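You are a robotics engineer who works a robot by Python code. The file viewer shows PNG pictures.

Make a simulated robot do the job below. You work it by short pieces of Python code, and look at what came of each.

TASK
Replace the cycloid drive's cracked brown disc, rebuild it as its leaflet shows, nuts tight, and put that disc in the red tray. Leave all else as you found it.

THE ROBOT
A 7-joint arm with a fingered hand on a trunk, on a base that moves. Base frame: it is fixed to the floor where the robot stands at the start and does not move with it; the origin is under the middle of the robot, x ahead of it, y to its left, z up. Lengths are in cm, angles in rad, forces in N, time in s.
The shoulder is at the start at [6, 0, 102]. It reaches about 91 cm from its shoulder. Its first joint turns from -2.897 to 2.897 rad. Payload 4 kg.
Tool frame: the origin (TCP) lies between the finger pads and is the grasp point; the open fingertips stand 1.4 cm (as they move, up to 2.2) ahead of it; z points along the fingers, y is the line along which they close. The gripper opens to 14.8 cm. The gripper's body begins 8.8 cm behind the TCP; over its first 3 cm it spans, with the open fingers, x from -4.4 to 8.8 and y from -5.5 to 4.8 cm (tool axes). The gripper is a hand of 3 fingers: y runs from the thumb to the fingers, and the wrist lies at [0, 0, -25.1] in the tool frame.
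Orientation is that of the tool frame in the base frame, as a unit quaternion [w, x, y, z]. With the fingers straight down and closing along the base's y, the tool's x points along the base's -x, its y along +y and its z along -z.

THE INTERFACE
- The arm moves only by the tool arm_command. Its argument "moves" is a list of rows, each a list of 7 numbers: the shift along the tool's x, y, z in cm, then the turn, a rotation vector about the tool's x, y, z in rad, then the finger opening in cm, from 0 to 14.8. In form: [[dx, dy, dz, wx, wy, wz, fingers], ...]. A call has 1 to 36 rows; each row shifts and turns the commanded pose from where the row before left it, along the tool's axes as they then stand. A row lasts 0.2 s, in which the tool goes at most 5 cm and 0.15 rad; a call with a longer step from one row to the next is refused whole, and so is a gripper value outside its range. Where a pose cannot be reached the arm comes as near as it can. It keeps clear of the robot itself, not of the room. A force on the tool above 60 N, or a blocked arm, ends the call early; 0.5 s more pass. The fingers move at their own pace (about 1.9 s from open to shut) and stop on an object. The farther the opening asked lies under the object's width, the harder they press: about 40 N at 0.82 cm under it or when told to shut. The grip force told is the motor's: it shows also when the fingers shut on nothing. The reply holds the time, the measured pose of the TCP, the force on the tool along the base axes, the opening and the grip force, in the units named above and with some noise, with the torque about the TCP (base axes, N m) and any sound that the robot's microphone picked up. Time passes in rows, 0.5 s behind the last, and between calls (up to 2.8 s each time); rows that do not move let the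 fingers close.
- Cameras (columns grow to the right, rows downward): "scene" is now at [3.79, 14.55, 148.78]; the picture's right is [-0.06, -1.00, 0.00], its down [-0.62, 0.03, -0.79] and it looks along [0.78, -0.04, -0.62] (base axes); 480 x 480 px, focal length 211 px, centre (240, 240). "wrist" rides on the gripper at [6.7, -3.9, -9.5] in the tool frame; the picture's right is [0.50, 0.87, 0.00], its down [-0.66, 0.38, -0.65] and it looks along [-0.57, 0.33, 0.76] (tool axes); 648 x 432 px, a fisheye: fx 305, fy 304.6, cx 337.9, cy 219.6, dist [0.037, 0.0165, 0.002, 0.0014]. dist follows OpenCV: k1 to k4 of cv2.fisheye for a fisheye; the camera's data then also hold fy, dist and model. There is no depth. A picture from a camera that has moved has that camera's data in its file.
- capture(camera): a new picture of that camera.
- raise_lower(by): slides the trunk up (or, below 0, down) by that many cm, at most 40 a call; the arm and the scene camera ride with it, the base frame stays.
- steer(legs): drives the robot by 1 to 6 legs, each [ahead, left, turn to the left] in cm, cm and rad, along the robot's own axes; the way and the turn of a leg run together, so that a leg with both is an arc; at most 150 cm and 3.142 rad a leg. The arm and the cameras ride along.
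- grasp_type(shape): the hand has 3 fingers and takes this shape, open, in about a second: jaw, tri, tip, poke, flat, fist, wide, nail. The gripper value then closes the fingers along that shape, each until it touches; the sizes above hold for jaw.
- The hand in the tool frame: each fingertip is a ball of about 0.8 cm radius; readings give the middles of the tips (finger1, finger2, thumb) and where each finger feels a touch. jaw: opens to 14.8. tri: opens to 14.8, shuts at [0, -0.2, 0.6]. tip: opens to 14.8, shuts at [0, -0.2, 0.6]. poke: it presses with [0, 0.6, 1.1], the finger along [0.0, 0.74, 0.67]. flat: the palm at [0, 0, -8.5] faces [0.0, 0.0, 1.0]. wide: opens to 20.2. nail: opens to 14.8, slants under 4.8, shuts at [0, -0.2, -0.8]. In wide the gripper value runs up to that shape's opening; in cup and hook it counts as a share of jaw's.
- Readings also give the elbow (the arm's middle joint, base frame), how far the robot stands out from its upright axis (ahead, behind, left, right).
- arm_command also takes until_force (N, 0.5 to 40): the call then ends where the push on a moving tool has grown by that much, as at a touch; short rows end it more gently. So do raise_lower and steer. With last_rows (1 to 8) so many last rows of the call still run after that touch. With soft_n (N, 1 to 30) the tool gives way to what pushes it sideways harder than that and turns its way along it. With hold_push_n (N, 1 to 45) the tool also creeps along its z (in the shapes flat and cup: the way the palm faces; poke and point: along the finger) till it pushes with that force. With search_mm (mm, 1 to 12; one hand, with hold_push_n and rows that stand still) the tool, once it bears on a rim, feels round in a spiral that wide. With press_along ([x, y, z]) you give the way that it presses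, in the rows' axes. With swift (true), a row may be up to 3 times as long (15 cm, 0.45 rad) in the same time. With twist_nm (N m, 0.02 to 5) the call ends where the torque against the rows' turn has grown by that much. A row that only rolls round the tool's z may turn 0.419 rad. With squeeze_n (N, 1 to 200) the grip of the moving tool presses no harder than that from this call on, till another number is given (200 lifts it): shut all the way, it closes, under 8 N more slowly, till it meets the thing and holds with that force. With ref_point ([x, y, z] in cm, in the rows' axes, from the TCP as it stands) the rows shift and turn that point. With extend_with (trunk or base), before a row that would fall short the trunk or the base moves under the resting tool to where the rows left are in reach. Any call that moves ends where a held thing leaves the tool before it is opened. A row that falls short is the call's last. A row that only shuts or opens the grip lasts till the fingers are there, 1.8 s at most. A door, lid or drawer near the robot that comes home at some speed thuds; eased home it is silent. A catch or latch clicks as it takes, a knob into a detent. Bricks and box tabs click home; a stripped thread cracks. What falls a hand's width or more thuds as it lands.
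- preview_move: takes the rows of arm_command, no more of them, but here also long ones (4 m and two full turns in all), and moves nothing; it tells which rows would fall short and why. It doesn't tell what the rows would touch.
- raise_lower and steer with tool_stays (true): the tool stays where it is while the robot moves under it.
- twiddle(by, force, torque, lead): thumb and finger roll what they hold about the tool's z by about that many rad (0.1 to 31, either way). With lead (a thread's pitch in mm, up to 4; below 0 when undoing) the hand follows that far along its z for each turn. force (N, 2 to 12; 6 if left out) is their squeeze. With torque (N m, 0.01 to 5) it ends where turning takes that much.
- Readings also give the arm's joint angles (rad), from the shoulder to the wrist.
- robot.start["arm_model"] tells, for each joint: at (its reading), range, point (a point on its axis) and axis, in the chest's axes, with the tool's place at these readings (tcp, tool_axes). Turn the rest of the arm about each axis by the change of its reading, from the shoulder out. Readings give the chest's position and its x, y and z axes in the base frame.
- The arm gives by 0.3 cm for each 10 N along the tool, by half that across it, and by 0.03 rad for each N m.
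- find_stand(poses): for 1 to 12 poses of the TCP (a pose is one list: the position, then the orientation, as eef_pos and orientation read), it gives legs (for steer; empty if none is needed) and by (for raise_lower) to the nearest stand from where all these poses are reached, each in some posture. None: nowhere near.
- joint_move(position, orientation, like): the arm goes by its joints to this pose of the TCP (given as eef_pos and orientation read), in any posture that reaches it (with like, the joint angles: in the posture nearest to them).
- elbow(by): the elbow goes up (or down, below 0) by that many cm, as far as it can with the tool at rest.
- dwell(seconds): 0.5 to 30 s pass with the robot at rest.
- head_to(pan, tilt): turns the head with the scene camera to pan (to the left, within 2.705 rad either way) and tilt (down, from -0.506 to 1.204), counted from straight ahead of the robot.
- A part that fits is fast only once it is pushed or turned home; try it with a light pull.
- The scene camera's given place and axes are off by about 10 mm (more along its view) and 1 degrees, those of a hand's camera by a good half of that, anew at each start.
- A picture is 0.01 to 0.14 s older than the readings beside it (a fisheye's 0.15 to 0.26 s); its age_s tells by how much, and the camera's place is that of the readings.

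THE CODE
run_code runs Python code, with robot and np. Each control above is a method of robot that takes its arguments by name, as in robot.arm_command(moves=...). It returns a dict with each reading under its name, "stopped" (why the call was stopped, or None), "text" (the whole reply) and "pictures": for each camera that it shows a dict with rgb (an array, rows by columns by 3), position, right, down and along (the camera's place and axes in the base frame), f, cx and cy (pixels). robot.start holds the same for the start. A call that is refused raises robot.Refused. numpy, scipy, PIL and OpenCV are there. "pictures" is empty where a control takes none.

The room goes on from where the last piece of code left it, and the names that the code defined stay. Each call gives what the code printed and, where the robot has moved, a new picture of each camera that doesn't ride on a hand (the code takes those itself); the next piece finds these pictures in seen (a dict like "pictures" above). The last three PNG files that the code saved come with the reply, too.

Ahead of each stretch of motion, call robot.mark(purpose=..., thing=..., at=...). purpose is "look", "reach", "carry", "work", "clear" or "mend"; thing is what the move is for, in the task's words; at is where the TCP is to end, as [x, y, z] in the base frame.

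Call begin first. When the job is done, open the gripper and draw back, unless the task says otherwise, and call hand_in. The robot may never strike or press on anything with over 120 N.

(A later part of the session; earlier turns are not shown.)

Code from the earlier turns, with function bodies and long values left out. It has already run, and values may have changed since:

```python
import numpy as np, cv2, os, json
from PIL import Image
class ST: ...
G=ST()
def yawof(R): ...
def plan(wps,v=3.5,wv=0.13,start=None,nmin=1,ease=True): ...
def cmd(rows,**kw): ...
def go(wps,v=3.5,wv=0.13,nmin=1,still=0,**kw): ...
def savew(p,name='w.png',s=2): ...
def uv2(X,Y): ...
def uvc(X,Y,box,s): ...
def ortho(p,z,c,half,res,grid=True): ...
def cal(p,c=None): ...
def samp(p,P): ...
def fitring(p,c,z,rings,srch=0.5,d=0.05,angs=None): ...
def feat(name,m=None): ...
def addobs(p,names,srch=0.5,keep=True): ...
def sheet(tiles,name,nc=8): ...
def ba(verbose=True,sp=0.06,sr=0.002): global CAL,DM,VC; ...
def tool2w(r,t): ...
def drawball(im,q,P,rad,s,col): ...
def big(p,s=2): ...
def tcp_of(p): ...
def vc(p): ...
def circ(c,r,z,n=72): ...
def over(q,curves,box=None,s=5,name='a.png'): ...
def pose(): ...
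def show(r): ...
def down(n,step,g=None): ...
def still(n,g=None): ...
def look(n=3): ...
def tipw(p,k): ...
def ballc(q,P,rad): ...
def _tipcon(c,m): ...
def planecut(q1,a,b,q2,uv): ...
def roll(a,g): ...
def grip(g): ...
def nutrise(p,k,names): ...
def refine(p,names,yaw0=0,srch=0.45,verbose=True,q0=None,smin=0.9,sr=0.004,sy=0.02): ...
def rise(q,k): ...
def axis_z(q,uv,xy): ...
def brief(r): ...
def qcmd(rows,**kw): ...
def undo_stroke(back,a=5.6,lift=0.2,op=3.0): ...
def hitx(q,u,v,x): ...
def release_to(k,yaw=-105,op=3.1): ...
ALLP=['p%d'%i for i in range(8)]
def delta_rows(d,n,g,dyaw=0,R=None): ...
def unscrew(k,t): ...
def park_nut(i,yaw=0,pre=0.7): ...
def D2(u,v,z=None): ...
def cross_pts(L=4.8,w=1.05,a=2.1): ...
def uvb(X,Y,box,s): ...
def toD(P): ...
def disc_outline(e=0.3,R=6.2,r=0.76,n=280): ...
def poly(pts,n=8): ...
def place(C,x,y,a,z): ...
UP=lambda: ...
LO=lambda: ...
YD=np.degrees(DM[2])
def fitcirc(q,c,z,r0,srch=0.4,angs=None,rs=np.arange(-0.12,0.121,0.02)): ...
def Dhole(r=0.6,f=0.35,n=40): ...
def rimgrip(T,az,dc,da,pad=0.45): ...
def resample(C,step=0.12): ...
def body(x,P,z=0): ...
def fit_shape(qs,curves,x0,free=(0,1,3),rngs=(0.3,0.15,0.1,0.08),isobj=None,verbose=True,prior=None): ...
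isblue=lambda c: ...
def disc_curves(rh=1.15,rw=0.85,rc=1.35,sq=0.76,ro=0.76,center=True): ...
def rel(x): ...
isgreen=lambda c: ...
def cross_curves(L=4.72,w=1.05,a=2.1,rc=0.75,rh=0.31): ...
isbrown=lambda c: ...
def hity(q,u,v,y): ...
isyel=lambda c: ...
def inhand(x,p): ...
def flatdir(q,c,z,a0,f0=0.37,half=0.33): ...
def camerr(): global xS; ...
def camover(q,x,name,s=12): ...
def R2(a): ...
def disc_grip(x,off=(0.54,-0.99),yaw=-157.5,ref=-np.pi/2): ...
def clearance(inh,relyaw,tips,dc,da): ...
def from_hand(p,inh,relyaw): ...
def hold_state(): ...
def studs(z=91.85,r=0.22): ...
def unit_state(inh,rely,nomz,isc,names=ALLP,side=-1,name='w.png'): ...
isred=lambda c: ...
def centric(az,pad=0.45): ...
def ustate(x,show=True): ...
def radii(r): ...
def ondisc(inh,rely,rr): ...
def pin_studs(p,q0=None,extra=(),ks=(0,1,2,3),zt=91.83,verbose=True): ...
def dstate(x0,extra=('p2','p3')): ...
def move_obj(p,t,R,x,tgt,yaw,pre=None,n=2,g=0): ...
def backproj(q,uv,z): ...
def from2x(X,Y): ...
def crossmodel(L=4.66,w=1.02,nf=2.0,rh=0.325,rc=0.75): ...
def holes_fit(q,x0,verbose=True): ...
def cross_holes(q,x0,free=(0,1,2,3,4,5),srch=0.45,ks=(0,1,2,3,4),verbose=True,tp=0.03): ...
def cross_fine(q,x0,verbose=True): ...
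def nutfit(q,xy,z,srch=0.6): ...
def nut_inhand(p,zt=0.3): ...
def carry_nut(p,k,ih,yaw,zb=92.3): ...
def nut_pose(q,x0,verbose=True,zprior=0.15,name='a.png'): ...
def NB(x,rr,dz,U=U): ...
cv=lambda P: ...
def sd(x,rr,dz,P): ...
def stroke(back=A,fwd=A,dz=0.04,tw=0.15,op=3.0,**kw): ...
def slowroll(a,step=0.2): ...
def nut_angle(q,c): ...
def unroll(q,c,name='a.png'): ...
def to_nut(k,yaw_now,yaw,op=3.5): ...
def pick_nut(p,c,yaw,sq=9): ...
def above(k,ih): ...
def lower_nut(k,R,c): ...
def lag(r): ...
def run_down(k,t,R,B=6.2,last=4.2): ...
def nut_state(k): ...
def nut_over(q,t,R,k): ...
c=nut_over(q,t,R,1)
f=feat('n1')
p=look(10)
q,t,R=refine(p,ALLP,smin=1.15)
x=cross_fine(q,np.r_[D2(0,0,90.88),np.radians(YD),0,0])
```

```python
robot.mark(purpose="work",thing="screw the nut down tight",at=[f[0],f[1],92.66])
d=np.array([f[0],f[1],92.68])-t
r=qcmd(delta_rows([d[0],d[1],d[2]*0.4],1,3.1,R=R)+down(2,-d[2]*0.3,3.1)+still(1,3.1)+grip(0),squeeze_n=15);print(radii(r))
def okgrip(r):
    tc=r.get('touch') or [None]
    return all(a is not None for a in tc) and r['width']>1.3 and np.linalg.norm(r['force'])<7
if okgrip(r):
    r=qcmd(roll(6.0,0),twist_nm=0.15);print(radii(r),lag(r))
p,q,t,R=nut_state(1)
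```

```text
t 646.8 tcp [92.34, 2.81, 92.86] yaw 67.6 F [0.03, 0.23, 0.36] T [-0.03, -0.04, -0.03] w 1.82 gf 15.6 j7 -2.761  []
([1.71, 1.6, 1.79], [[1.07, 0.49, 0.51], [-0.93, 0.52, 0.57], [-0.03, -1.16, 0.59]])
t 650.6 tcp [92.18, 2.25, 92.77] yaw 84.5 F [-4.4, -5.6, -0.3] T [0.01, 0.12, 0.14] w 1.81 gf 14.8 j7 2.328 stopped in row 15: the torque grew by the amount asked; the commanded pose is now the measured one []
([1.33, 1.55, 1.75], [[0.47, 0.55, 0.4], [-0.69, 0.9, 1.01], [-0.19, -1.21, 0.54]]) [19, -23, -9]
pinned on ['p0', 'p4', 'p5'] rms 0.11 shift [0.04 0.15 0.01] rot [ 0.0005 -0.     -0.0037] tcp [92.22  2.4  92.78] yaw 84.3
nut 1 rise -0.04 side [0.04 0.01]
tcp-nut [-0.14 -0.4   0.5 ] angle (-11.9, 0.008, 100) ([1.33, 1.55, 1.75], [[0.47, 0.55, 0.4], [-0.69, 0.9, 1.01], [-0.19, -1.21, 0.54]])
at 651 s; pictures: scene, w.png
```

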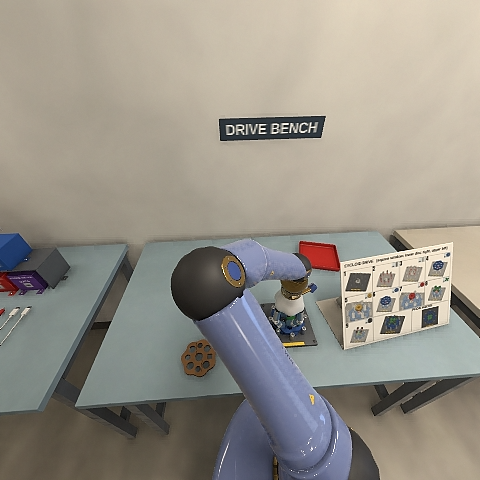

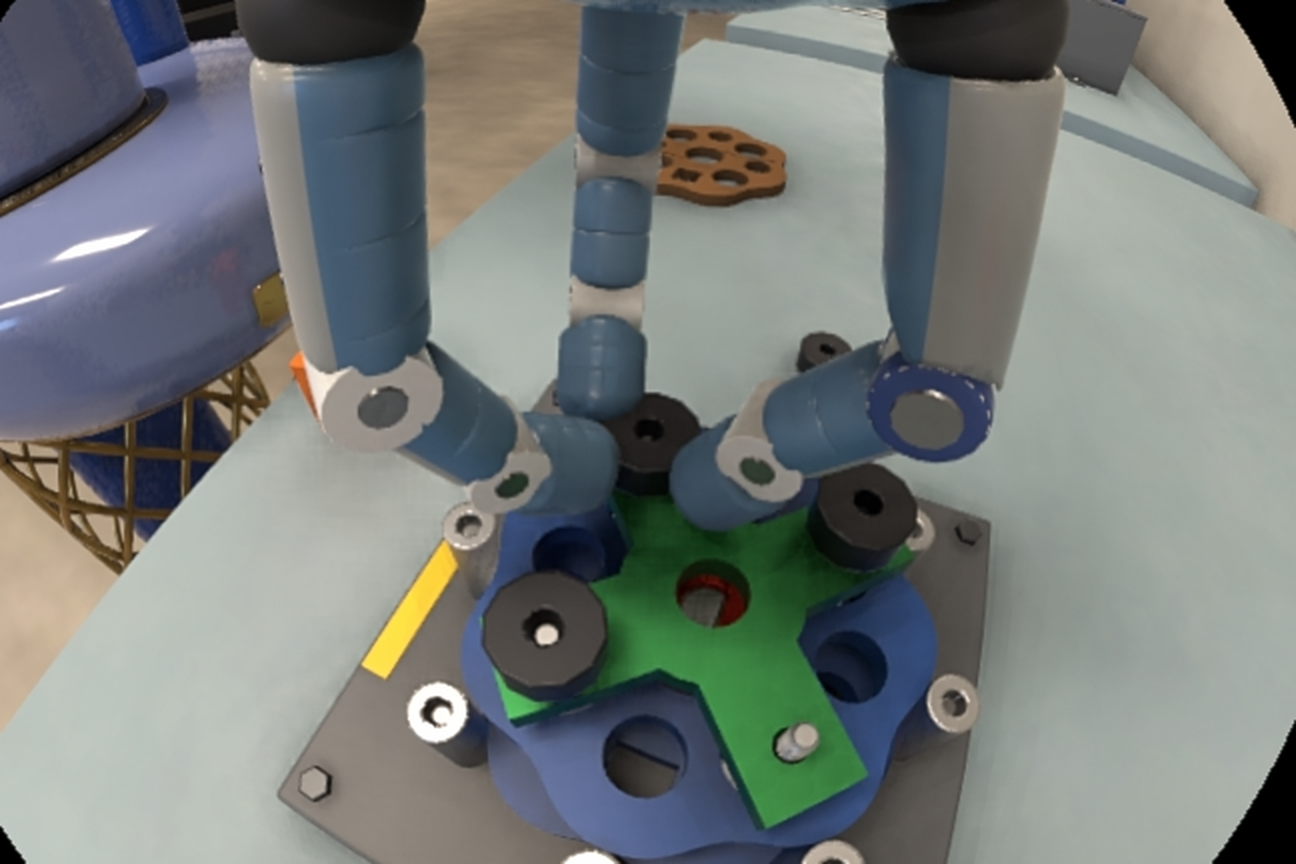

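```python
def snug(k,t,R,back=0.6,fwd=0.6,z=92.62):
    f=feat('n%d'%k);d=np.array([f[0],f[1],z])-t
    r=qcmd(grip(3.0)+delta_rows(d*[0.7,0.7,1],1,3.0,R=R)+roll(-back,3.0)+still(2,3.0))
    p=look(16);q,t,R=refine(p,ALLP,smin=1.15);rise(q,k);c,s=fitring(q,f[:2],f[2],[(0.3,-1),(1.09,0)],0.3);print(np.round(t-f,2),np.round(t-c,2),'angle',nut_angle(q,c));oA=unroll(q,c,None)
    d=np.r_[(c[:2]+f[:2])/2,z]-t
    r=qcmd((delta_rows(d,1,3.0,R=R) if np.linalg.norm(d)>0.1 else [])+grip(0)+still(1,0));print(radii(r))
    r=qcmd(roll(fwd,0),twist_nm=0.22);print(radii(r),lag(r))
    r=qcmd(grip(3.0)+still(1,3.0))
    p=look(16);savew(p,'w.png');q,t,R=refine(p,ALLP,smin=1.15);rise(q,k);c,s=fitring(q,f[:2],f[2],[(0.3,-1),(1.09,0)],0.3);print(np.round(t-f,2),'angle',nut_angle(q,c));oB=unroll(q,c,None)
    o=np.vstack([oA[110:200],oB[110:200]]);Image.fromarray(o).resize((1350,o.shape[0]*3)).save('a.png')
    return p,q,t,R
p,q,t,R=snug(1,t,R,back=0.4,fwd=0.4)
```

```text
t 653.1 tcp [92.53, 2.78, 92.5] yaw 107.7 F [0.47, -0.07, -0.13] T [-0.03, 0.0, 0.01] w 2.91 gf 0.1 j7 1.998  []
pinned on ['p0', 'p1', 'p5', 'p6'] rms 0.25 shift [-0.07  0.02  0.1 ] rot [ 0.0019 -0.003  -0.0045] tcp [92.45  2.8  92.6 ] yaw 107.4
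nut 1 rise -0.04 side [-0.02 -0.02]
[0.1  0.   0.31] [0.07 0.05 0.31] angle (13.8, 0.013, 133)
t 654.6 tcp [92.5, 2.8, 92.45] yaw 107.6 F [-0.27, -0.18, 0.26] T [-0.01, -0.03, 0.03] w 1.78 gf 14.3 j7 1.998  []
([1.58, 1.63, 1.55], [[0.99, 0.59, 0.59], [-1.1, 0.59, 0.6], [0.04, -1.14, 0.57]])
t 656.0 tcp [92.54, 2.85, 92.67] yaw 85.0 F [-0.6, -3.0, -1.4] T [-0.03, 0.03, 0.17] w 1.84 gf 15.2 j7 2.34  []
([1.63, 1.58, 1.67], [[1.13, 0.56, 0.62], [-0.91, 0.61, 0.6], [0.11, -1.09, 0.53]]) [-4, -4, 6]
t 657.5 tcp [92.45, 2.88, 92.67] yaw 84.8 F [-0.25, -0.76, -1.11] T [0.0, -0.05, -0.02] w 3.11 gf 0.2 j7 2.344  []
pinned on ['p0', 'p5'] rms 0.01 shift [ 0.04 -0.04 -0.01] rot [-0.0001 -0.0001  0.0002] tcp [92.48  2.83 92.67] yaw 84.8
nut 1 rise -0.03 side [0.04 0.02]
[0.13 0.04 0.38] angle (14.3, 0.005, 124)
at 658 s; pictures: scene, w.png, a.png
```

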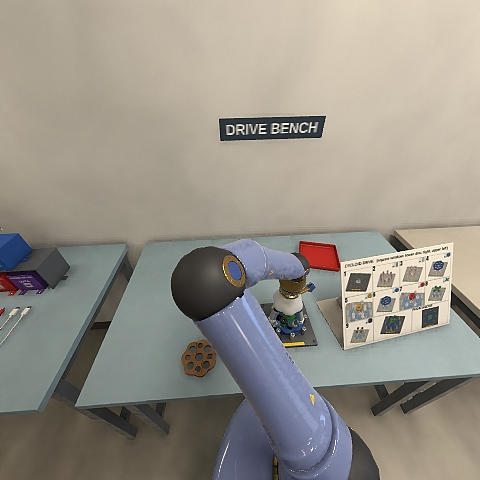

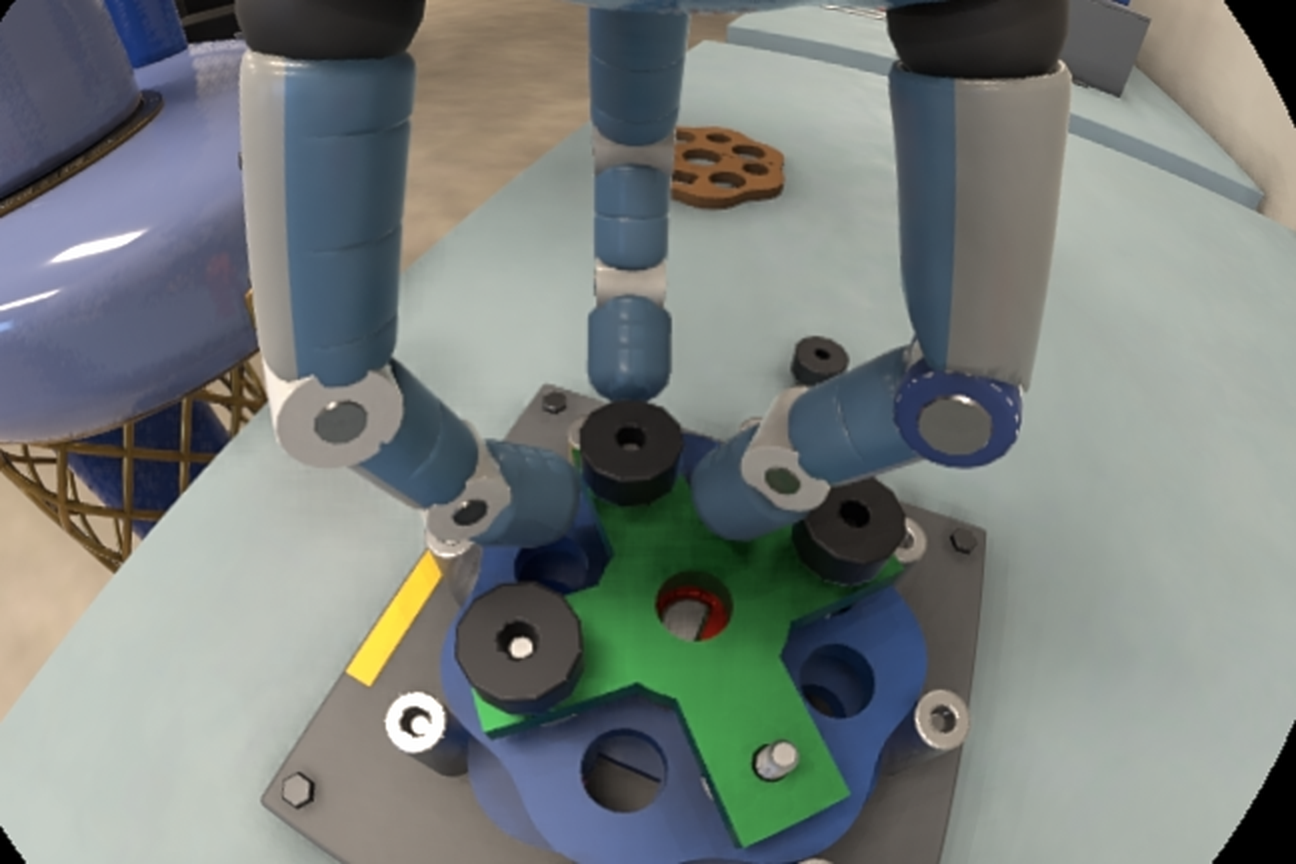

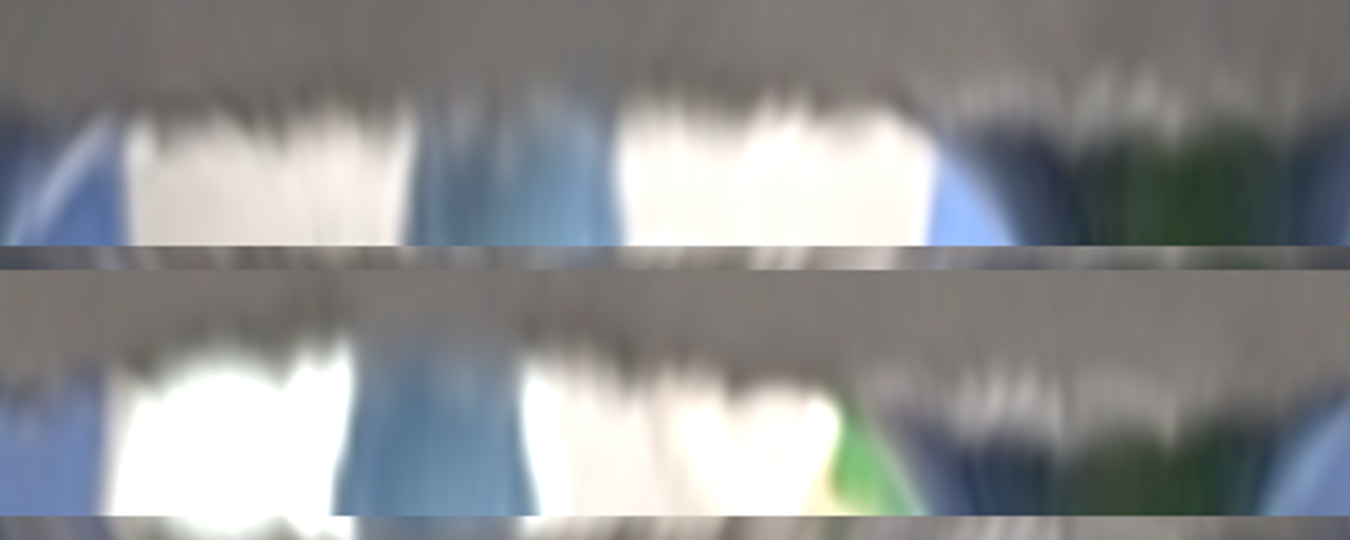

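```python
p,c,s=to_nut(3,yawof(R)-360,-75)
if s>1.2:
    p,ih=pick_nut(p,c,-62)
    if G.r['width']>1.3 and np.hypot(ih[0],ih[1])<0.5:
        tc=np.array(G.r['touch']).mean(0);ih=np.array([tc[0],tc[1],0.25])
        r=carry_nut(p,3,ih,72)
        p,q,t,R,c=above(3,ih);c=nut_over(q,t,R,3)
```

```text
t 663.6 tcp [95.79, 14.6, 88.59] yaw -75.3 F [-0.04, 0.29, -0.04] T [0.01, -0.01, -0.03] w 3.52 gf 0.0 j7 -0.321  []
nut 3 [95.59 14.67 86.4 ] 1.66
t 666.4 tcp [95.81, 14.8, 86.75] yaw -62.0 F [-0.02, 0.04, 0.13] T [0.02, 0.01, -0.01] w 1.95 gf 6.0 j7 -0.518  []
([1.64, 1.76, 1.85], [[0.83, 0.64, 0.54], [-1.04, 0.56, 0.66], [0.12, -1.24, 0.65]])
in hand [ 0.02 -0.11  0.35] 1.46
t 671.0 tcp [97.18, -2.36, 93.9] yaw 72.1 F [0.13, -0.02, -0.5] T [0.0, 0.03, -0.02] w 2.03 gf 6.7 j7 -2.951  []
([1.64, 1.59, 1.76], [[0.9, 0.48, 0.59], [-1.01, 0.5, 0.62], [0.08, -1.23, 0.44]])
pinned on ['p1', 'p5', 'p6', 'p7'] rms 0.40 shift [ 0.   -0.03 -0.07] rot [ 0.0017  0.0006 -0.0015] tcp [97.19 -2.39 93.83] yaw 72.0
nut in hand [ 0.11 -0.14  0.25] off stud [-0.1  -0.43  1.3 ] 1.48
in hand [ 0.   -0.09  0.4 ] off stud [-0.11 -0.32  1.15]
at 671 s; pictures: scene, b.png, w.png, a.png
```

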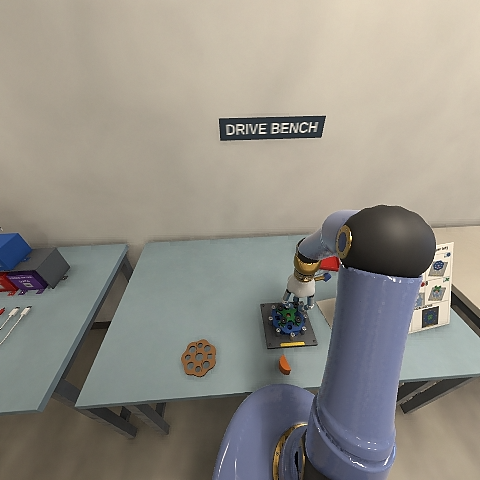

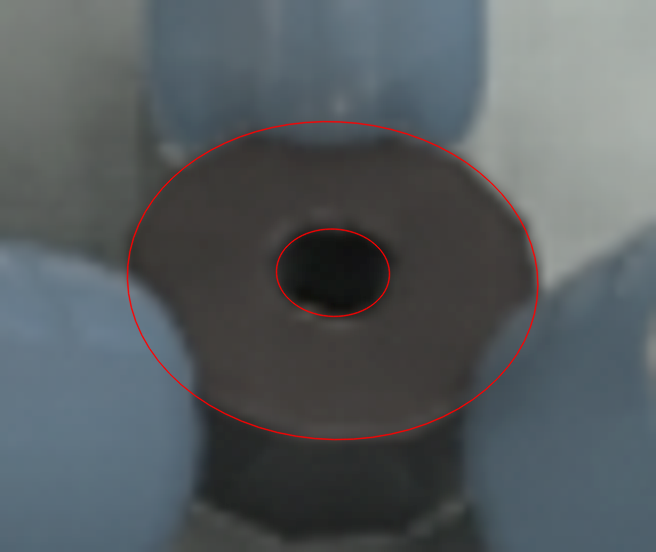

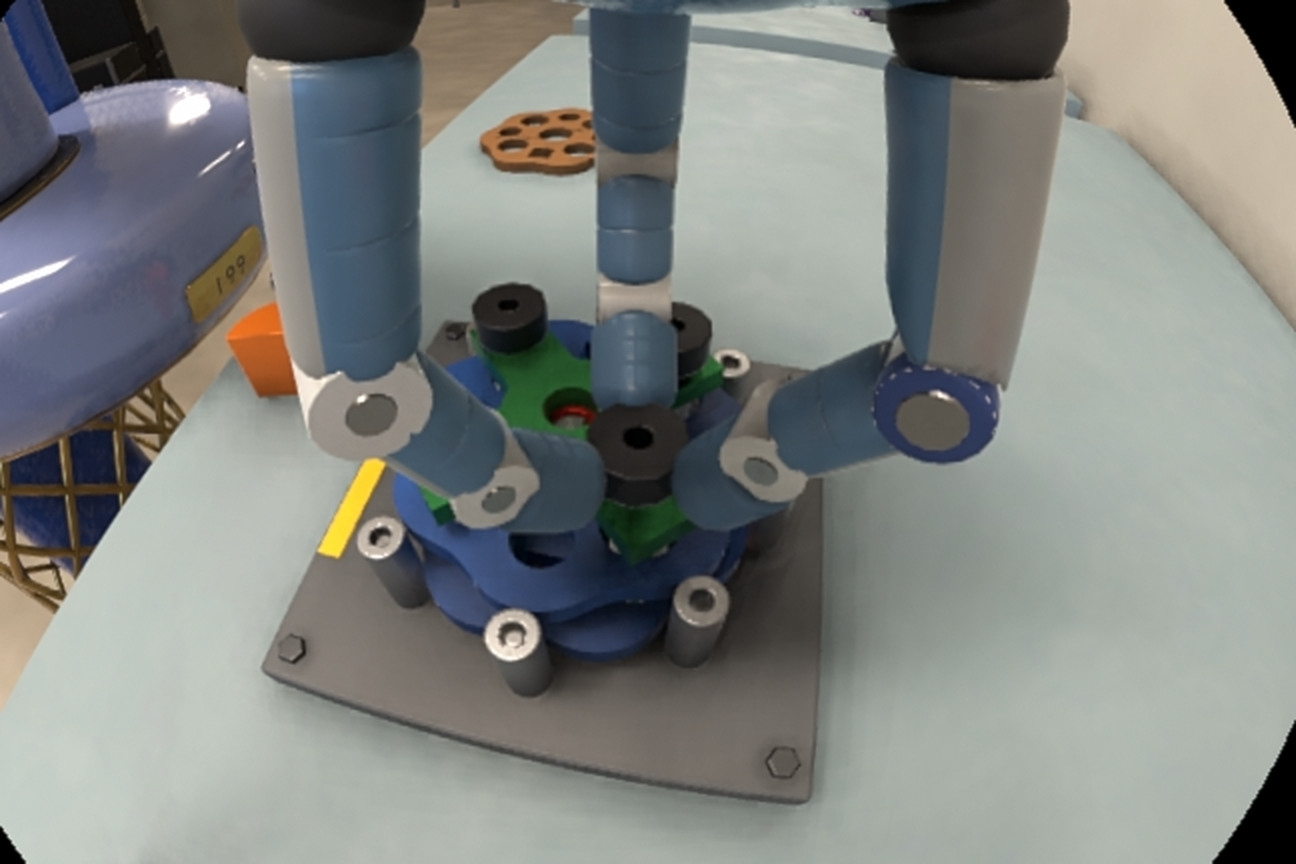

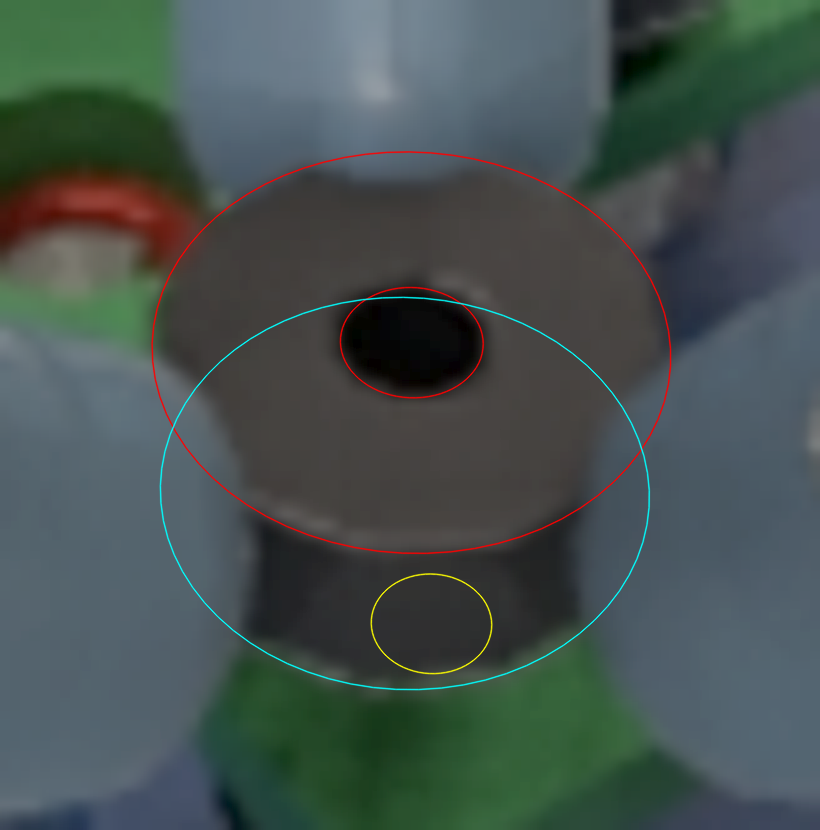

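```python
f=feat('n3');d=(f-c)[:2]+[0,0.02]
r=qcmd(delta_rows([d[0],d[1],0.0],2,0,0,R=R)+still(1,0)+down(10,0.1,0),until_force=4)
p=look(5);savew(p,'w.png');q,t,R=refine(p,ALLP,smin=1.15);dz=rise(q,3);print('tcp-nut',np.round(t-f,2),radii(r))
```

```text
t 673.3 tcp [97.61, -1.87, 93.61] yaw 72.0 F [0.3, 0.4, 1.2] T [0.03, 0.02, 0.01] w 1.99 gf 8.1 j7 -2.855 stopped in row 9: the force on the tool changed by as much as was asked; the commanded pose now lies on the row's line, as far along as the tool got []
pinned on ['p1', 'p5', 'p6', 'p7'] rms 0.40 shift [-0.18 -0.07 -0.07] rot [0.0016 0.0012 0.0004] tcp [97.43 -1.93 93.54] yaw 72.0
nut 3 rise -0.07 side [-0.1   0.02]
tcp-nut [0.05 0.17 1.25] ([1.63, 1.59, 1.62], [[1.01, 0.59, 0.5], [-1.07, 0.47, 0.56], [0.03, -1.2, 0.49]])
at 673 s; pictures: scene, w.png
```

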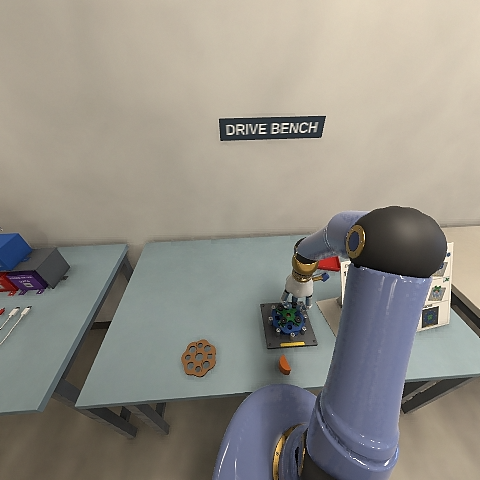

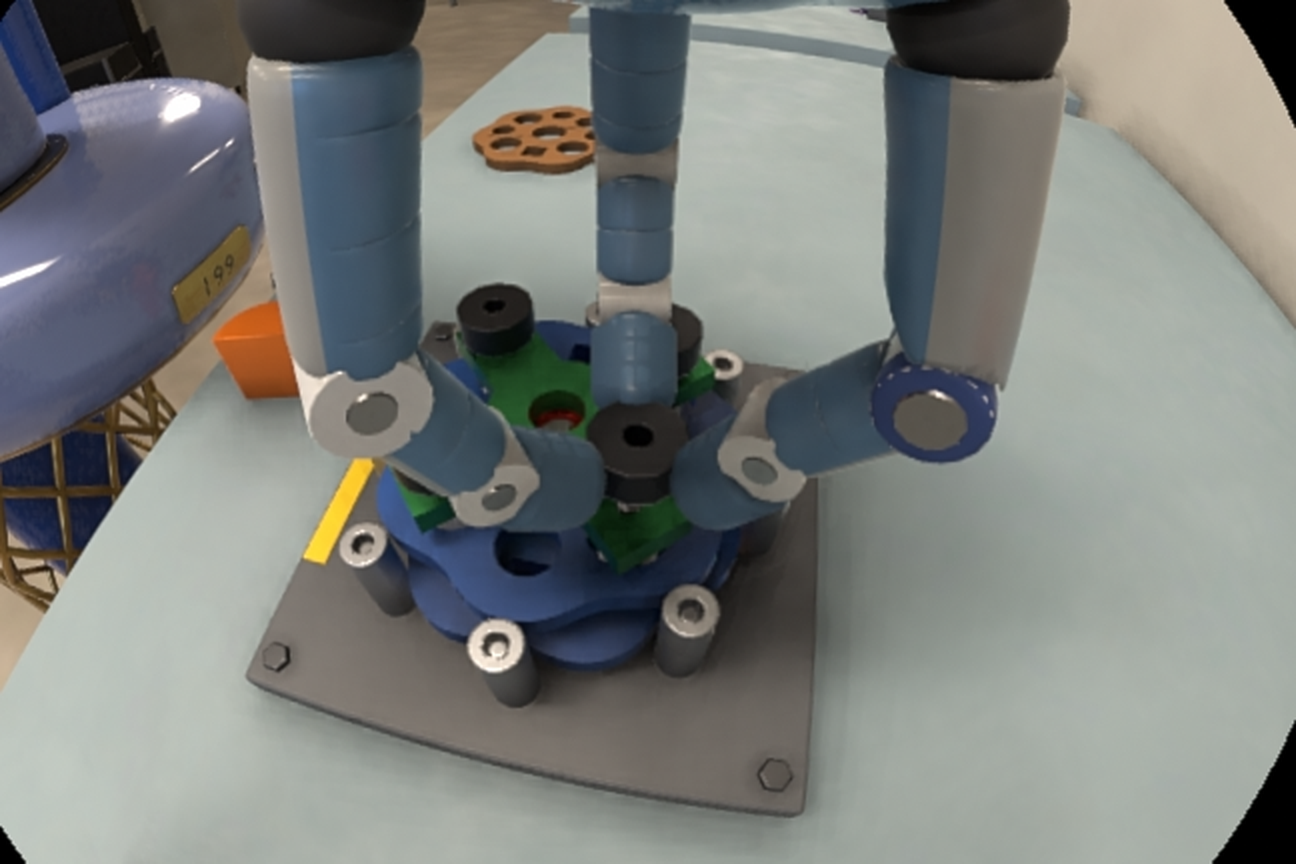

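```python
p=look(10);q,t,R=refine(p,ALLP,smin=1.15)
for z in (93.15,93.2,93.25):
    c,s=fitring(q,f[:2],z,[(0.3,-1),(1.09,0)],0.5);print(z,np.round(c-f,2),np.round(R.inv().apply(c-t),2),s)
c,s=fitring(q,f[:2],93.2,[(0.3,-1),(1.09,0)],0.5)
im,box=over(q,[(circ(c,1.09,c[2]),(255,0,0)),(circ(c,0.3,c[2]),(255,0,0)),(circ(c,1.09,c[2]-1.0),(0,255,255)),(circ(f,0.3,90.88),(255,255,0))],s=10)
for k in (0,1): rise(q,k)
```

```text
pinned on ['p1', 'p5', 'p6', 'p7'] rms 0.39 shift [-0.18 -0.06 -0.07] rot [0.0015 0.0012 0.0003] tcp [97.43 -1.93 93.54] yaw 72.0
93.15 [0.09 0.18 0.86] [-0.02 -0.04  0.39] 1.466863751411438
93.2 [0.11 0.15 0.91] [ 0.   -0.07  0.34] 1.465723991394043
93.25 [0.13 0.12 0.96] [ 0.02 -0.1   0.29] 1.4674490690231323
nut 0 rise 0.52 side [0.46 0.05]
nut 1 rise -0.07 side [0.01 0.  ]
at 673 s; pictures: a.png
```

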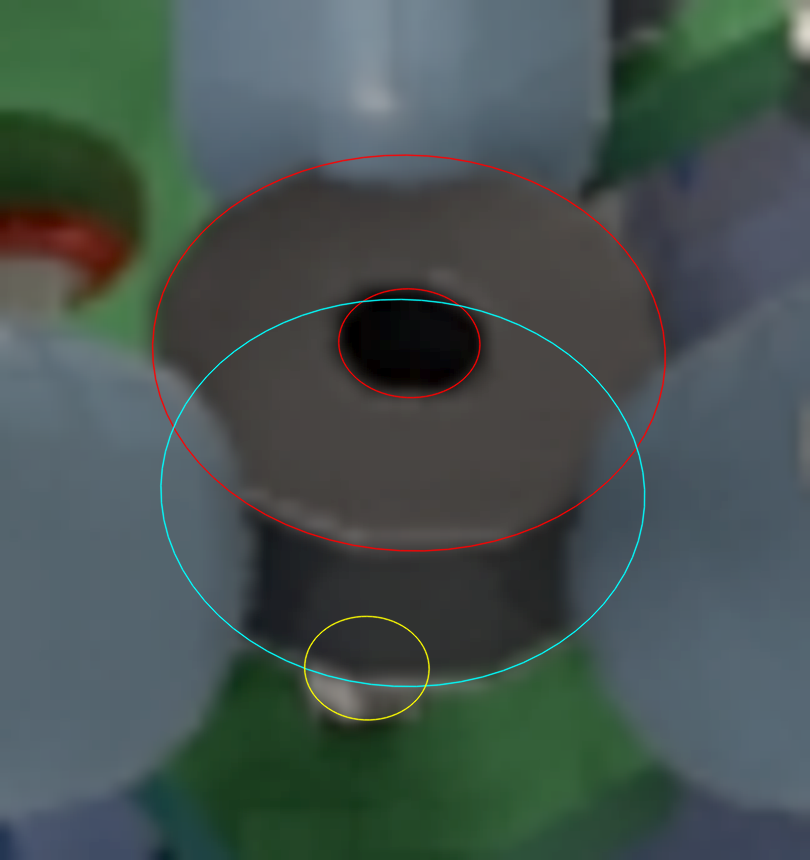

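```python
r=qcmd(delta_rows([-0.13,-0.16,0.08],2,0,0,R=R)+still(1,0)+down(9,0.1,0),until_force=4)
p=look(5);savew(p,'w.png');q,t,R=refine(p,ALLP,smin=1.15);dz=rise(q,3);print('tcp-nut',np.round(t-f,2),radii(r))
```

```text
t 676.3 tcp [97.43, -2.06, 93.2] yaw 72.0 F [2.1, 0.5, 1.2] T [0.04, 0.02, -0.01] w 1.96 gf 8.5 j7 -2.857 stopped in row 12: the force on the tool changed by as much as was asked; the commanded pose now lies on the row's line, as far along as the tool got []
pinned on ['p1', 'p5', 'p6', 'p7'] rms 0.42 shift [-0.11 -0.03 -0.19] rot [ 0.0022  0.0034 -0.0008] tcp [97.32 -2.09 93.01] yaw 72.0
nut 3 rise 0.33 side [0.01 0.  ]
tcp-nut [-0.06  0.01  0.72] ([1.63, 1.59, 1.65], [[0.95, 0.52, 0.51], [-0.98, 0.49, 0.66], [0.02, -1.22, 0.6]])
at 676 s; pictures: scene, w.png
```

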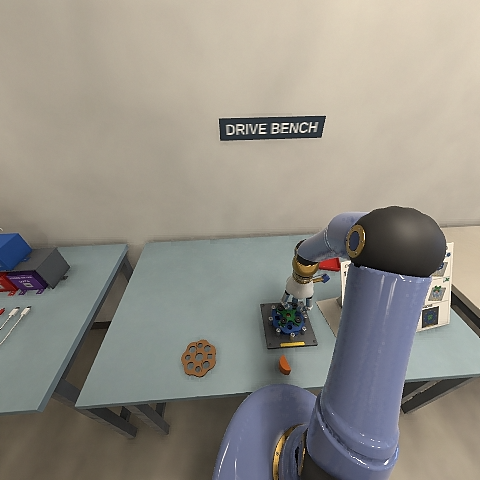

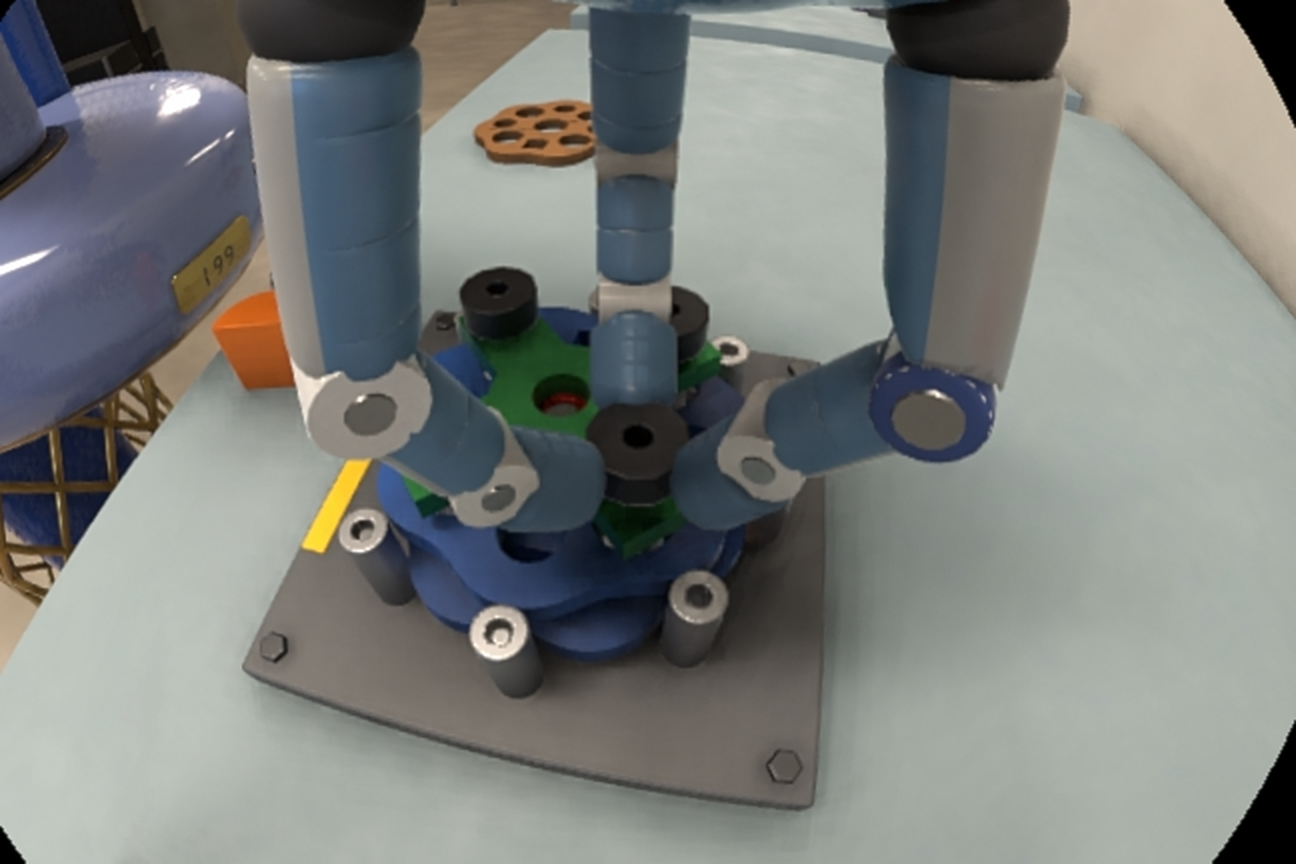

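```python
robot.mark(purpose="work",thing="screw the nut down tight",at=[f[0],f[1],92.64])
B=6.2
r=qcmd(delta_rows([0.05,0,-0.08],1,0,R=R)+roll(B,0)+still(1,0),twist_nm=0.15)
for i in range(4):
    if r['stopped']: break
    p=look(4);q,t,R=refine(p,ALLP,smin=1.15,verbose=False);dz=rise(q,3)
    zt=max(92.66,93.0-0.1*(i+1.5));d=np.array([f[0],f[1],zt])-t;d=np.clip(d,-0.2,0.2)*[0.5,0.5,0.8];print('tcp-nut',np.round(t-f,2),'corr',np.round(d,2))
    b=B if i<3 else 4.2
    r=qcmd(grip(2.9)+delta_rows(d,1,2.9,R=R)+roll(-b,2.9)+grip(0),squeeze_n=15)
    if not okgrip(r): print('grip?',radii(r));break
    r=qcmd(roll(b,0)+still(1,0),twist_nm=0.15);print('lag',lag(r))
p,q,t,R=nut_state(3)
```

```text
t 680.2 tcp [97.37, -2.36, 92.95] yaw 76.8 F [0.5, 1.4, 0.4] T [0.02, 0.02, 0.02] w 1.97 gf 6.3 j7 2.442  []
nut 3 rise 0.27 side [-0.01 -0.  ]
tcp-nut [-0.07 -0.07  0.68] corr [ 0.03  0.03 -0.09]
t 685.9 tcp [97.39, -2.14, 92.87] yaw 72.3 F [0.2, -0.1, -0.6] T [-0.01, -0.01, 0.0] w 2.09 gf 11.3 j7 -2.845  []
t 689.3 tcp [97.3, -2.08, 92.81] yaw 77.1 F [-0.6, 0.2, 0.0] T [-0.02, 0.01, 0.03] w 1.93 gf 14.8 j7 2.445  []
lag [2, 3, 5]
nut 3 rise 0.18 side [-0.01 -0.  ]
tcp-nut [-0.02  0.05  0.47] corr [ 0.01 -0.03 -0.01]
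t 694.7 tcp [97.33, -2.27, 92.94] yaw 72.4 F [0.0, -0.1, 0.2] T [0.0, 0.01, 0.0] w 1.99 gf 10.7 j7 -2.848  []
t 698.3 tcp [97.43, -2.27, 92.75] yaw 76.9 F [2.7, -2.0, -0.6] T [-0.05, -0.02, 0.03] w 1.92 gf 14.8 j7 2.442  []
lag [1, 5, 6]
nut 3 rise 0.09 side [-0. -0.]
tcp-nut [-0.02 -0.07  0.46] corr [ 0.01  0.03 -0.07]
t 703.9 tcp [97.38, -1.98, 92.84] yaw 72.3 F [-0.2, -0.1, 0.1] T [-0.04, -0.02, -0.01] w 1.98 gf 10.9 j7 -2.834  []
t 707.6 tcp [97.39, -2.09, 92.85] yaw 76.9 F [-1.3, -1.7, -0.3] T [-0.02, 0.01, 0.03] w 1.8 gf 10.9 j7 2.438  []
lag [4, 2, 5]
nut 3 rise 0.03 side [0.01 0.  ]
tcp-nut [0.02 0.05 0.46] corr [-0.01 -0.02 -0.07]
t 712.5 tcp [97.34, -1.96, 92.62] yaw -42.2 F [0.2, -0.4, 1.4] T [0.01, -0.01, 0.01] w 1.97 gf 10.5 j7 -1.121  []
t 715.4 tcp [97.38, -2.94, 92.64] yaw 76.4 F [0.7, -17.6, 0.9] T [-0.06, -0.07, -0.01] w 1.35 gf 14.6 j7 2.438  []
lag [-59, -68, -16]
pinned on ['p1', 'p5', 'p6', 'p7'] rms 0.19 shift [-0.02  0.09 -0.03] rot [ 0.0019  0.0011 -0.0022] tcp [97.36 -2.85 92.61] yaw 76.3
nut 3 rise -0.02 side [0.02 0.  ]
tcp-nut [-0.02 -0.75  0.32] angle (-13.5, 0.022, 34) ([1.02, 1.23, 1.38], [[0.38, -0.21, 0.17], [0.14, 0.97, 0.45], [-0.23, -0.82, 0.45]])
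at 715 s; pictures: scene, w.png
```

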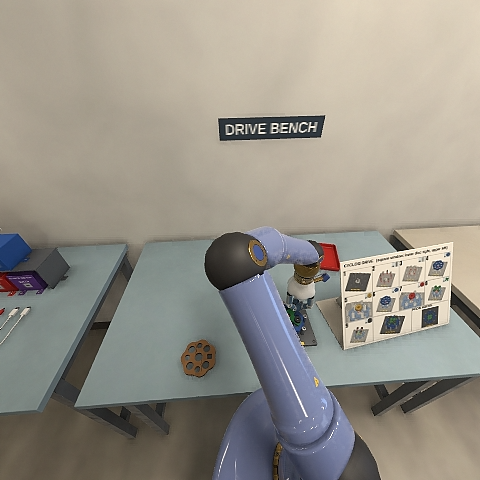

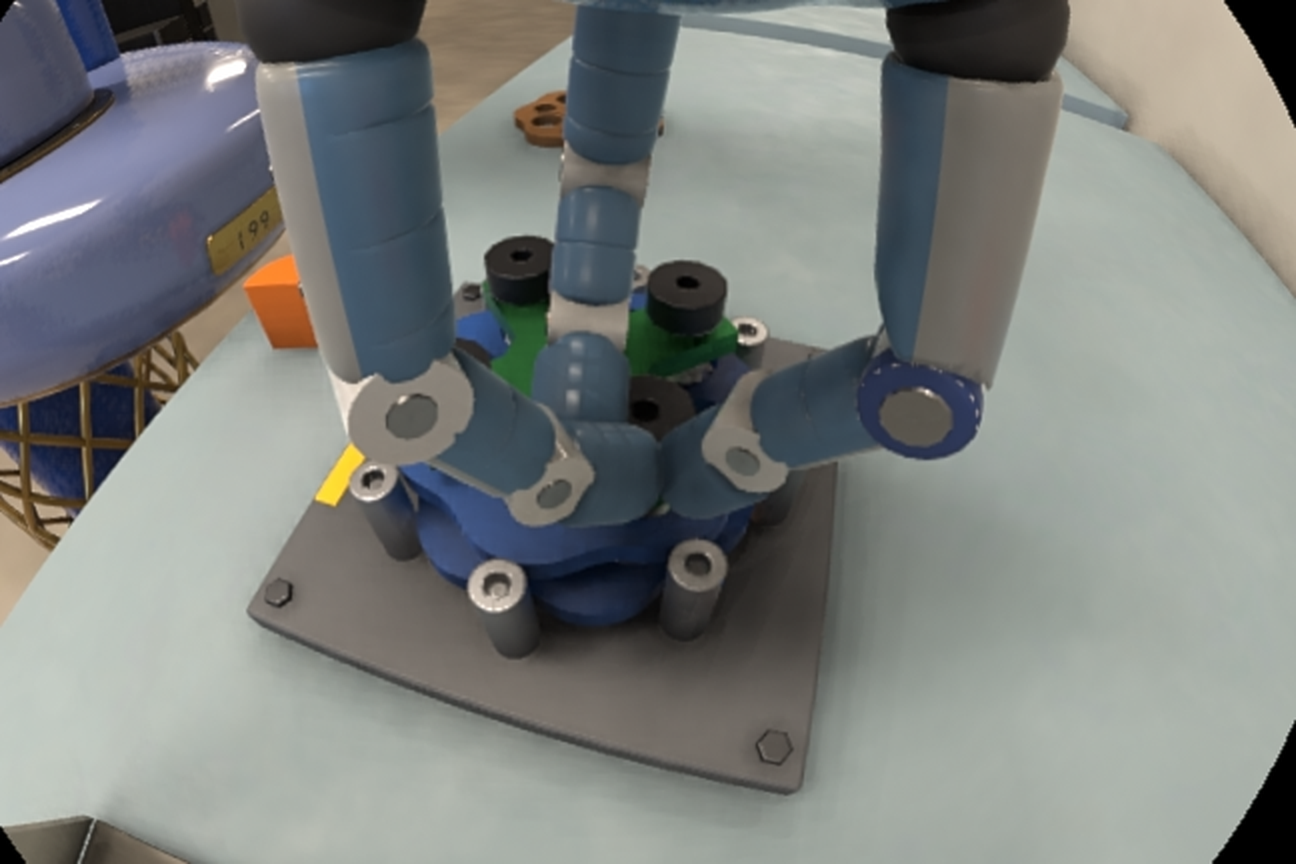

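```python
p,q,t,R=snug(3,np.array([f[0],f[1]-0.1,92.61]),R,back=0.4,fwd=0.4,z=92.62)
```

```text
t 718.8 tcp [97.78, -3.61, 92.81] yaw 99.7 F [10.64, -35.21, -4.06] T [-0.21, -0.09, 0.27] w 2.75 gf 0.0 j7 2.094  []
pinned on ['p1', 'p7'] rms 0.05 shift [0.07 0.01 0.06] rot [ 0.0012 -0.0003  0.0006] tcp [97.85 -3.61 92.87] yaw 99.7
nut 3 rise -0.02 side [0.03 0.02]
[ 0.47 -1.51  0.58] [ 0.45 -1.51  0.58] angle (-13.0, 0.012, 55)
t 720.1 tcp [96.79, -1.45, 92.4] yaw 99.4 F [-1.4, -27.47, -2.29] T [0.08, 0.0, 0.01] w 1.22 gf 0.0 j7 2.122  []
([2.23, 2.07, 2.07], [None, [1.63, 0.5, 0.01], [0.25, -1.39, 0.53]])
t 720.8 tcp [96.85, -0.61, 92.99] yaw 76.7 F [-6.7, -0.9, 9.5] T [-0.08, 0.01, -0.09] w 0.96 gf 15.6 j7 2.485  []
([1.2, 1.13, 2.01], [None, [1.15, -0.23, 0.58], [0.42, -1.75, 0.6]]) [None, -161, 13]
t 723.6 tcp [96.73, -0.63, 93.06] yaw 76.3 F [0.05, -1.09, 1.74] T [0.08, 0.04, 0.05] w 3.05 gf 0.0 j7 2.494  []
pinned on ['p1', 'p5', 'p6', 'p7'] rms 0.30 shift [ 0.09  0.09 -0.1 ] rot [ 0.0031 -0.0005 -0.0074] tcp [96.82 -0.54 92.95] yaw 75.8
nut 3 rise -0.03 side [-0.01 -0.  ]
[-0.56  1.56  0.67] angle (-14.0, 0.014, 70)
at 724 s; pictures: scene, w.png, a.png
```

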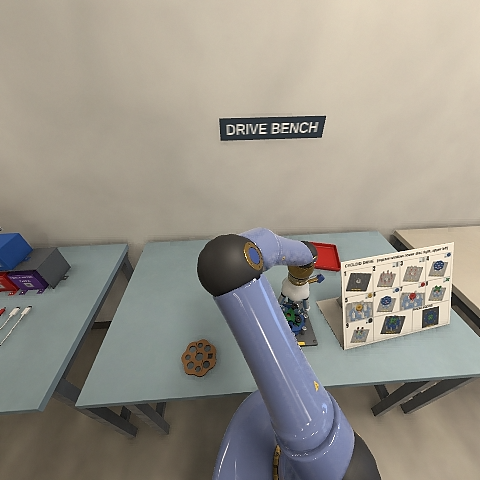

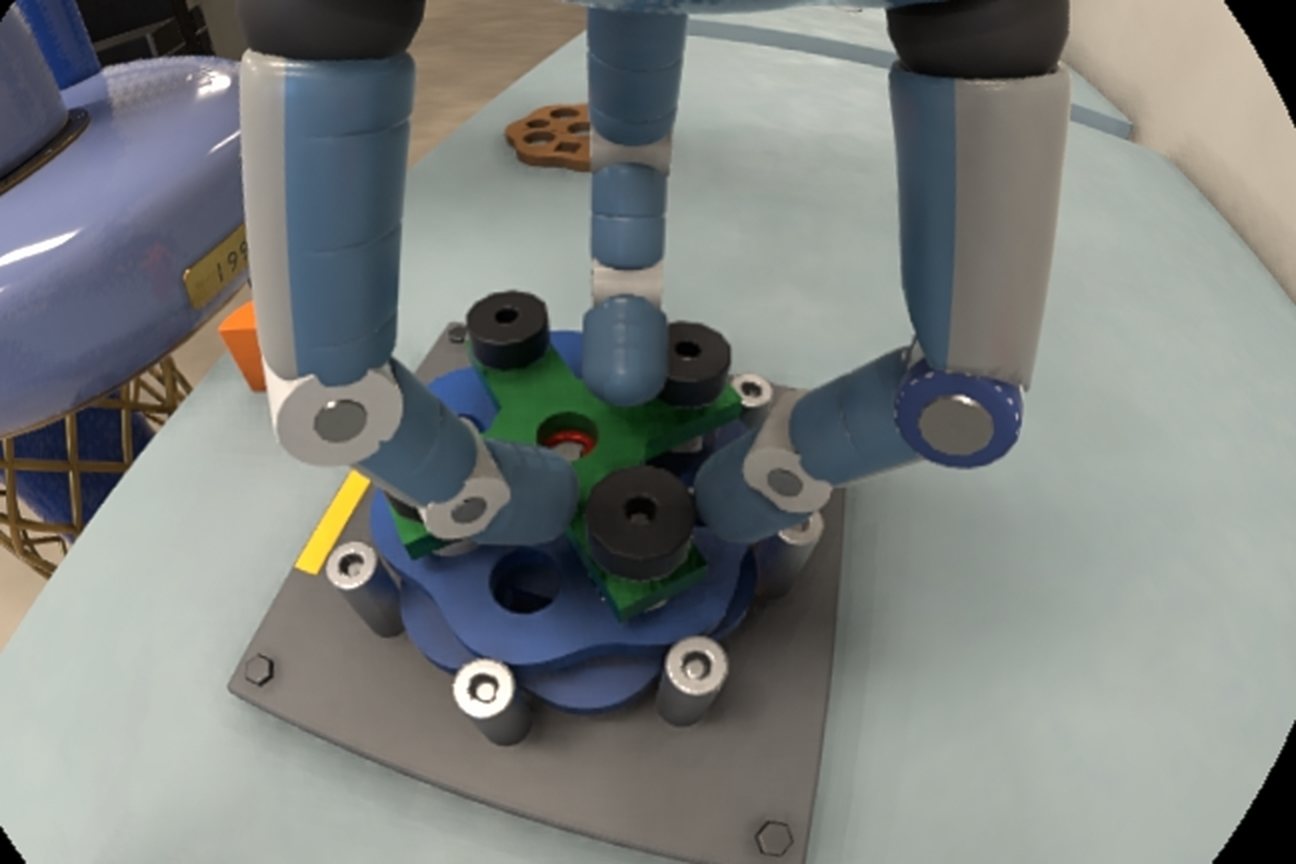

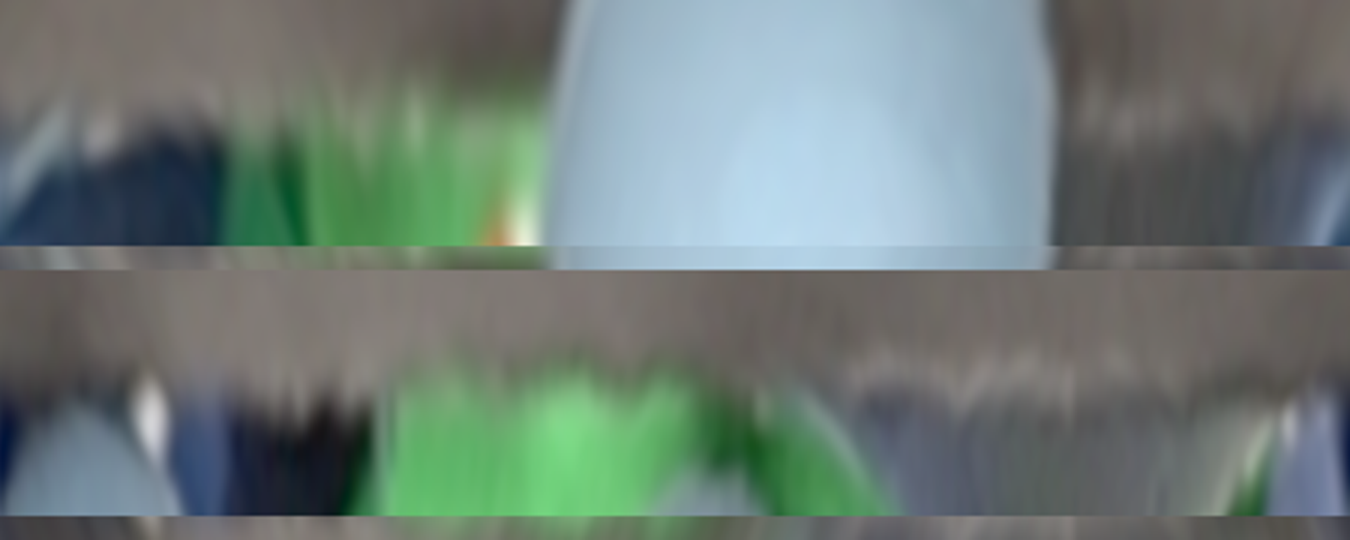

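```python
robot.mark(purpose="mend",thing="last nut: centre the hand again",at=[f[0],f[1],92.64])
d=np.array([f[0],f[1],92.66])-t
rows=delta_rows(d*[0.2,0.2,0],1,3.4,R=R)+delta_rows(d*[0.6,0.6,0.5],3,3.5,R=R)+delta_rows(d*[0.2,0.2,0.5],1,3.1,R=R)+roll(-0.4,3.1)+still(2,3.1)
r=qcmd(rows);print(radii(r))
p=look(16);savew(p,'w.png');q,t,R=refine(p,ALLP,smin=1.15);rise(q,3);c,s=fitring(q,f[:2],f[2],[(0.3,-1),(1.09,0)],0.3);print(np.round(t-f,2),np.round(t-c,2),'angle',nut_angle(q,c));oA=unroll(q,c,None)
```

```text
t 725.7 tcp [97.47, -2.06, 92.54] yaw 100.1 F [-0.5, 0.34, 2.24] T [0.16, 0.13, 0.01] w 3.18 gf 0.0 j7 2.105  []
([2.51, 2.47, 2.32], None)
pinned on ['p7'] rms 0.01 shift [-0.02 -0.02 -0.  ] rot [-0.0001  0.0001 -0.0022] tcp [97.45 -2.08 92.54] yaw 100.0
nut 3 rise -0.04 side [0.01 0.01]
[0.07 0.02 0.25] [0.04 0.05 0.25] angle (-11.4, 0.016, 84)
at 726 s; pictures: scene, w.png
```

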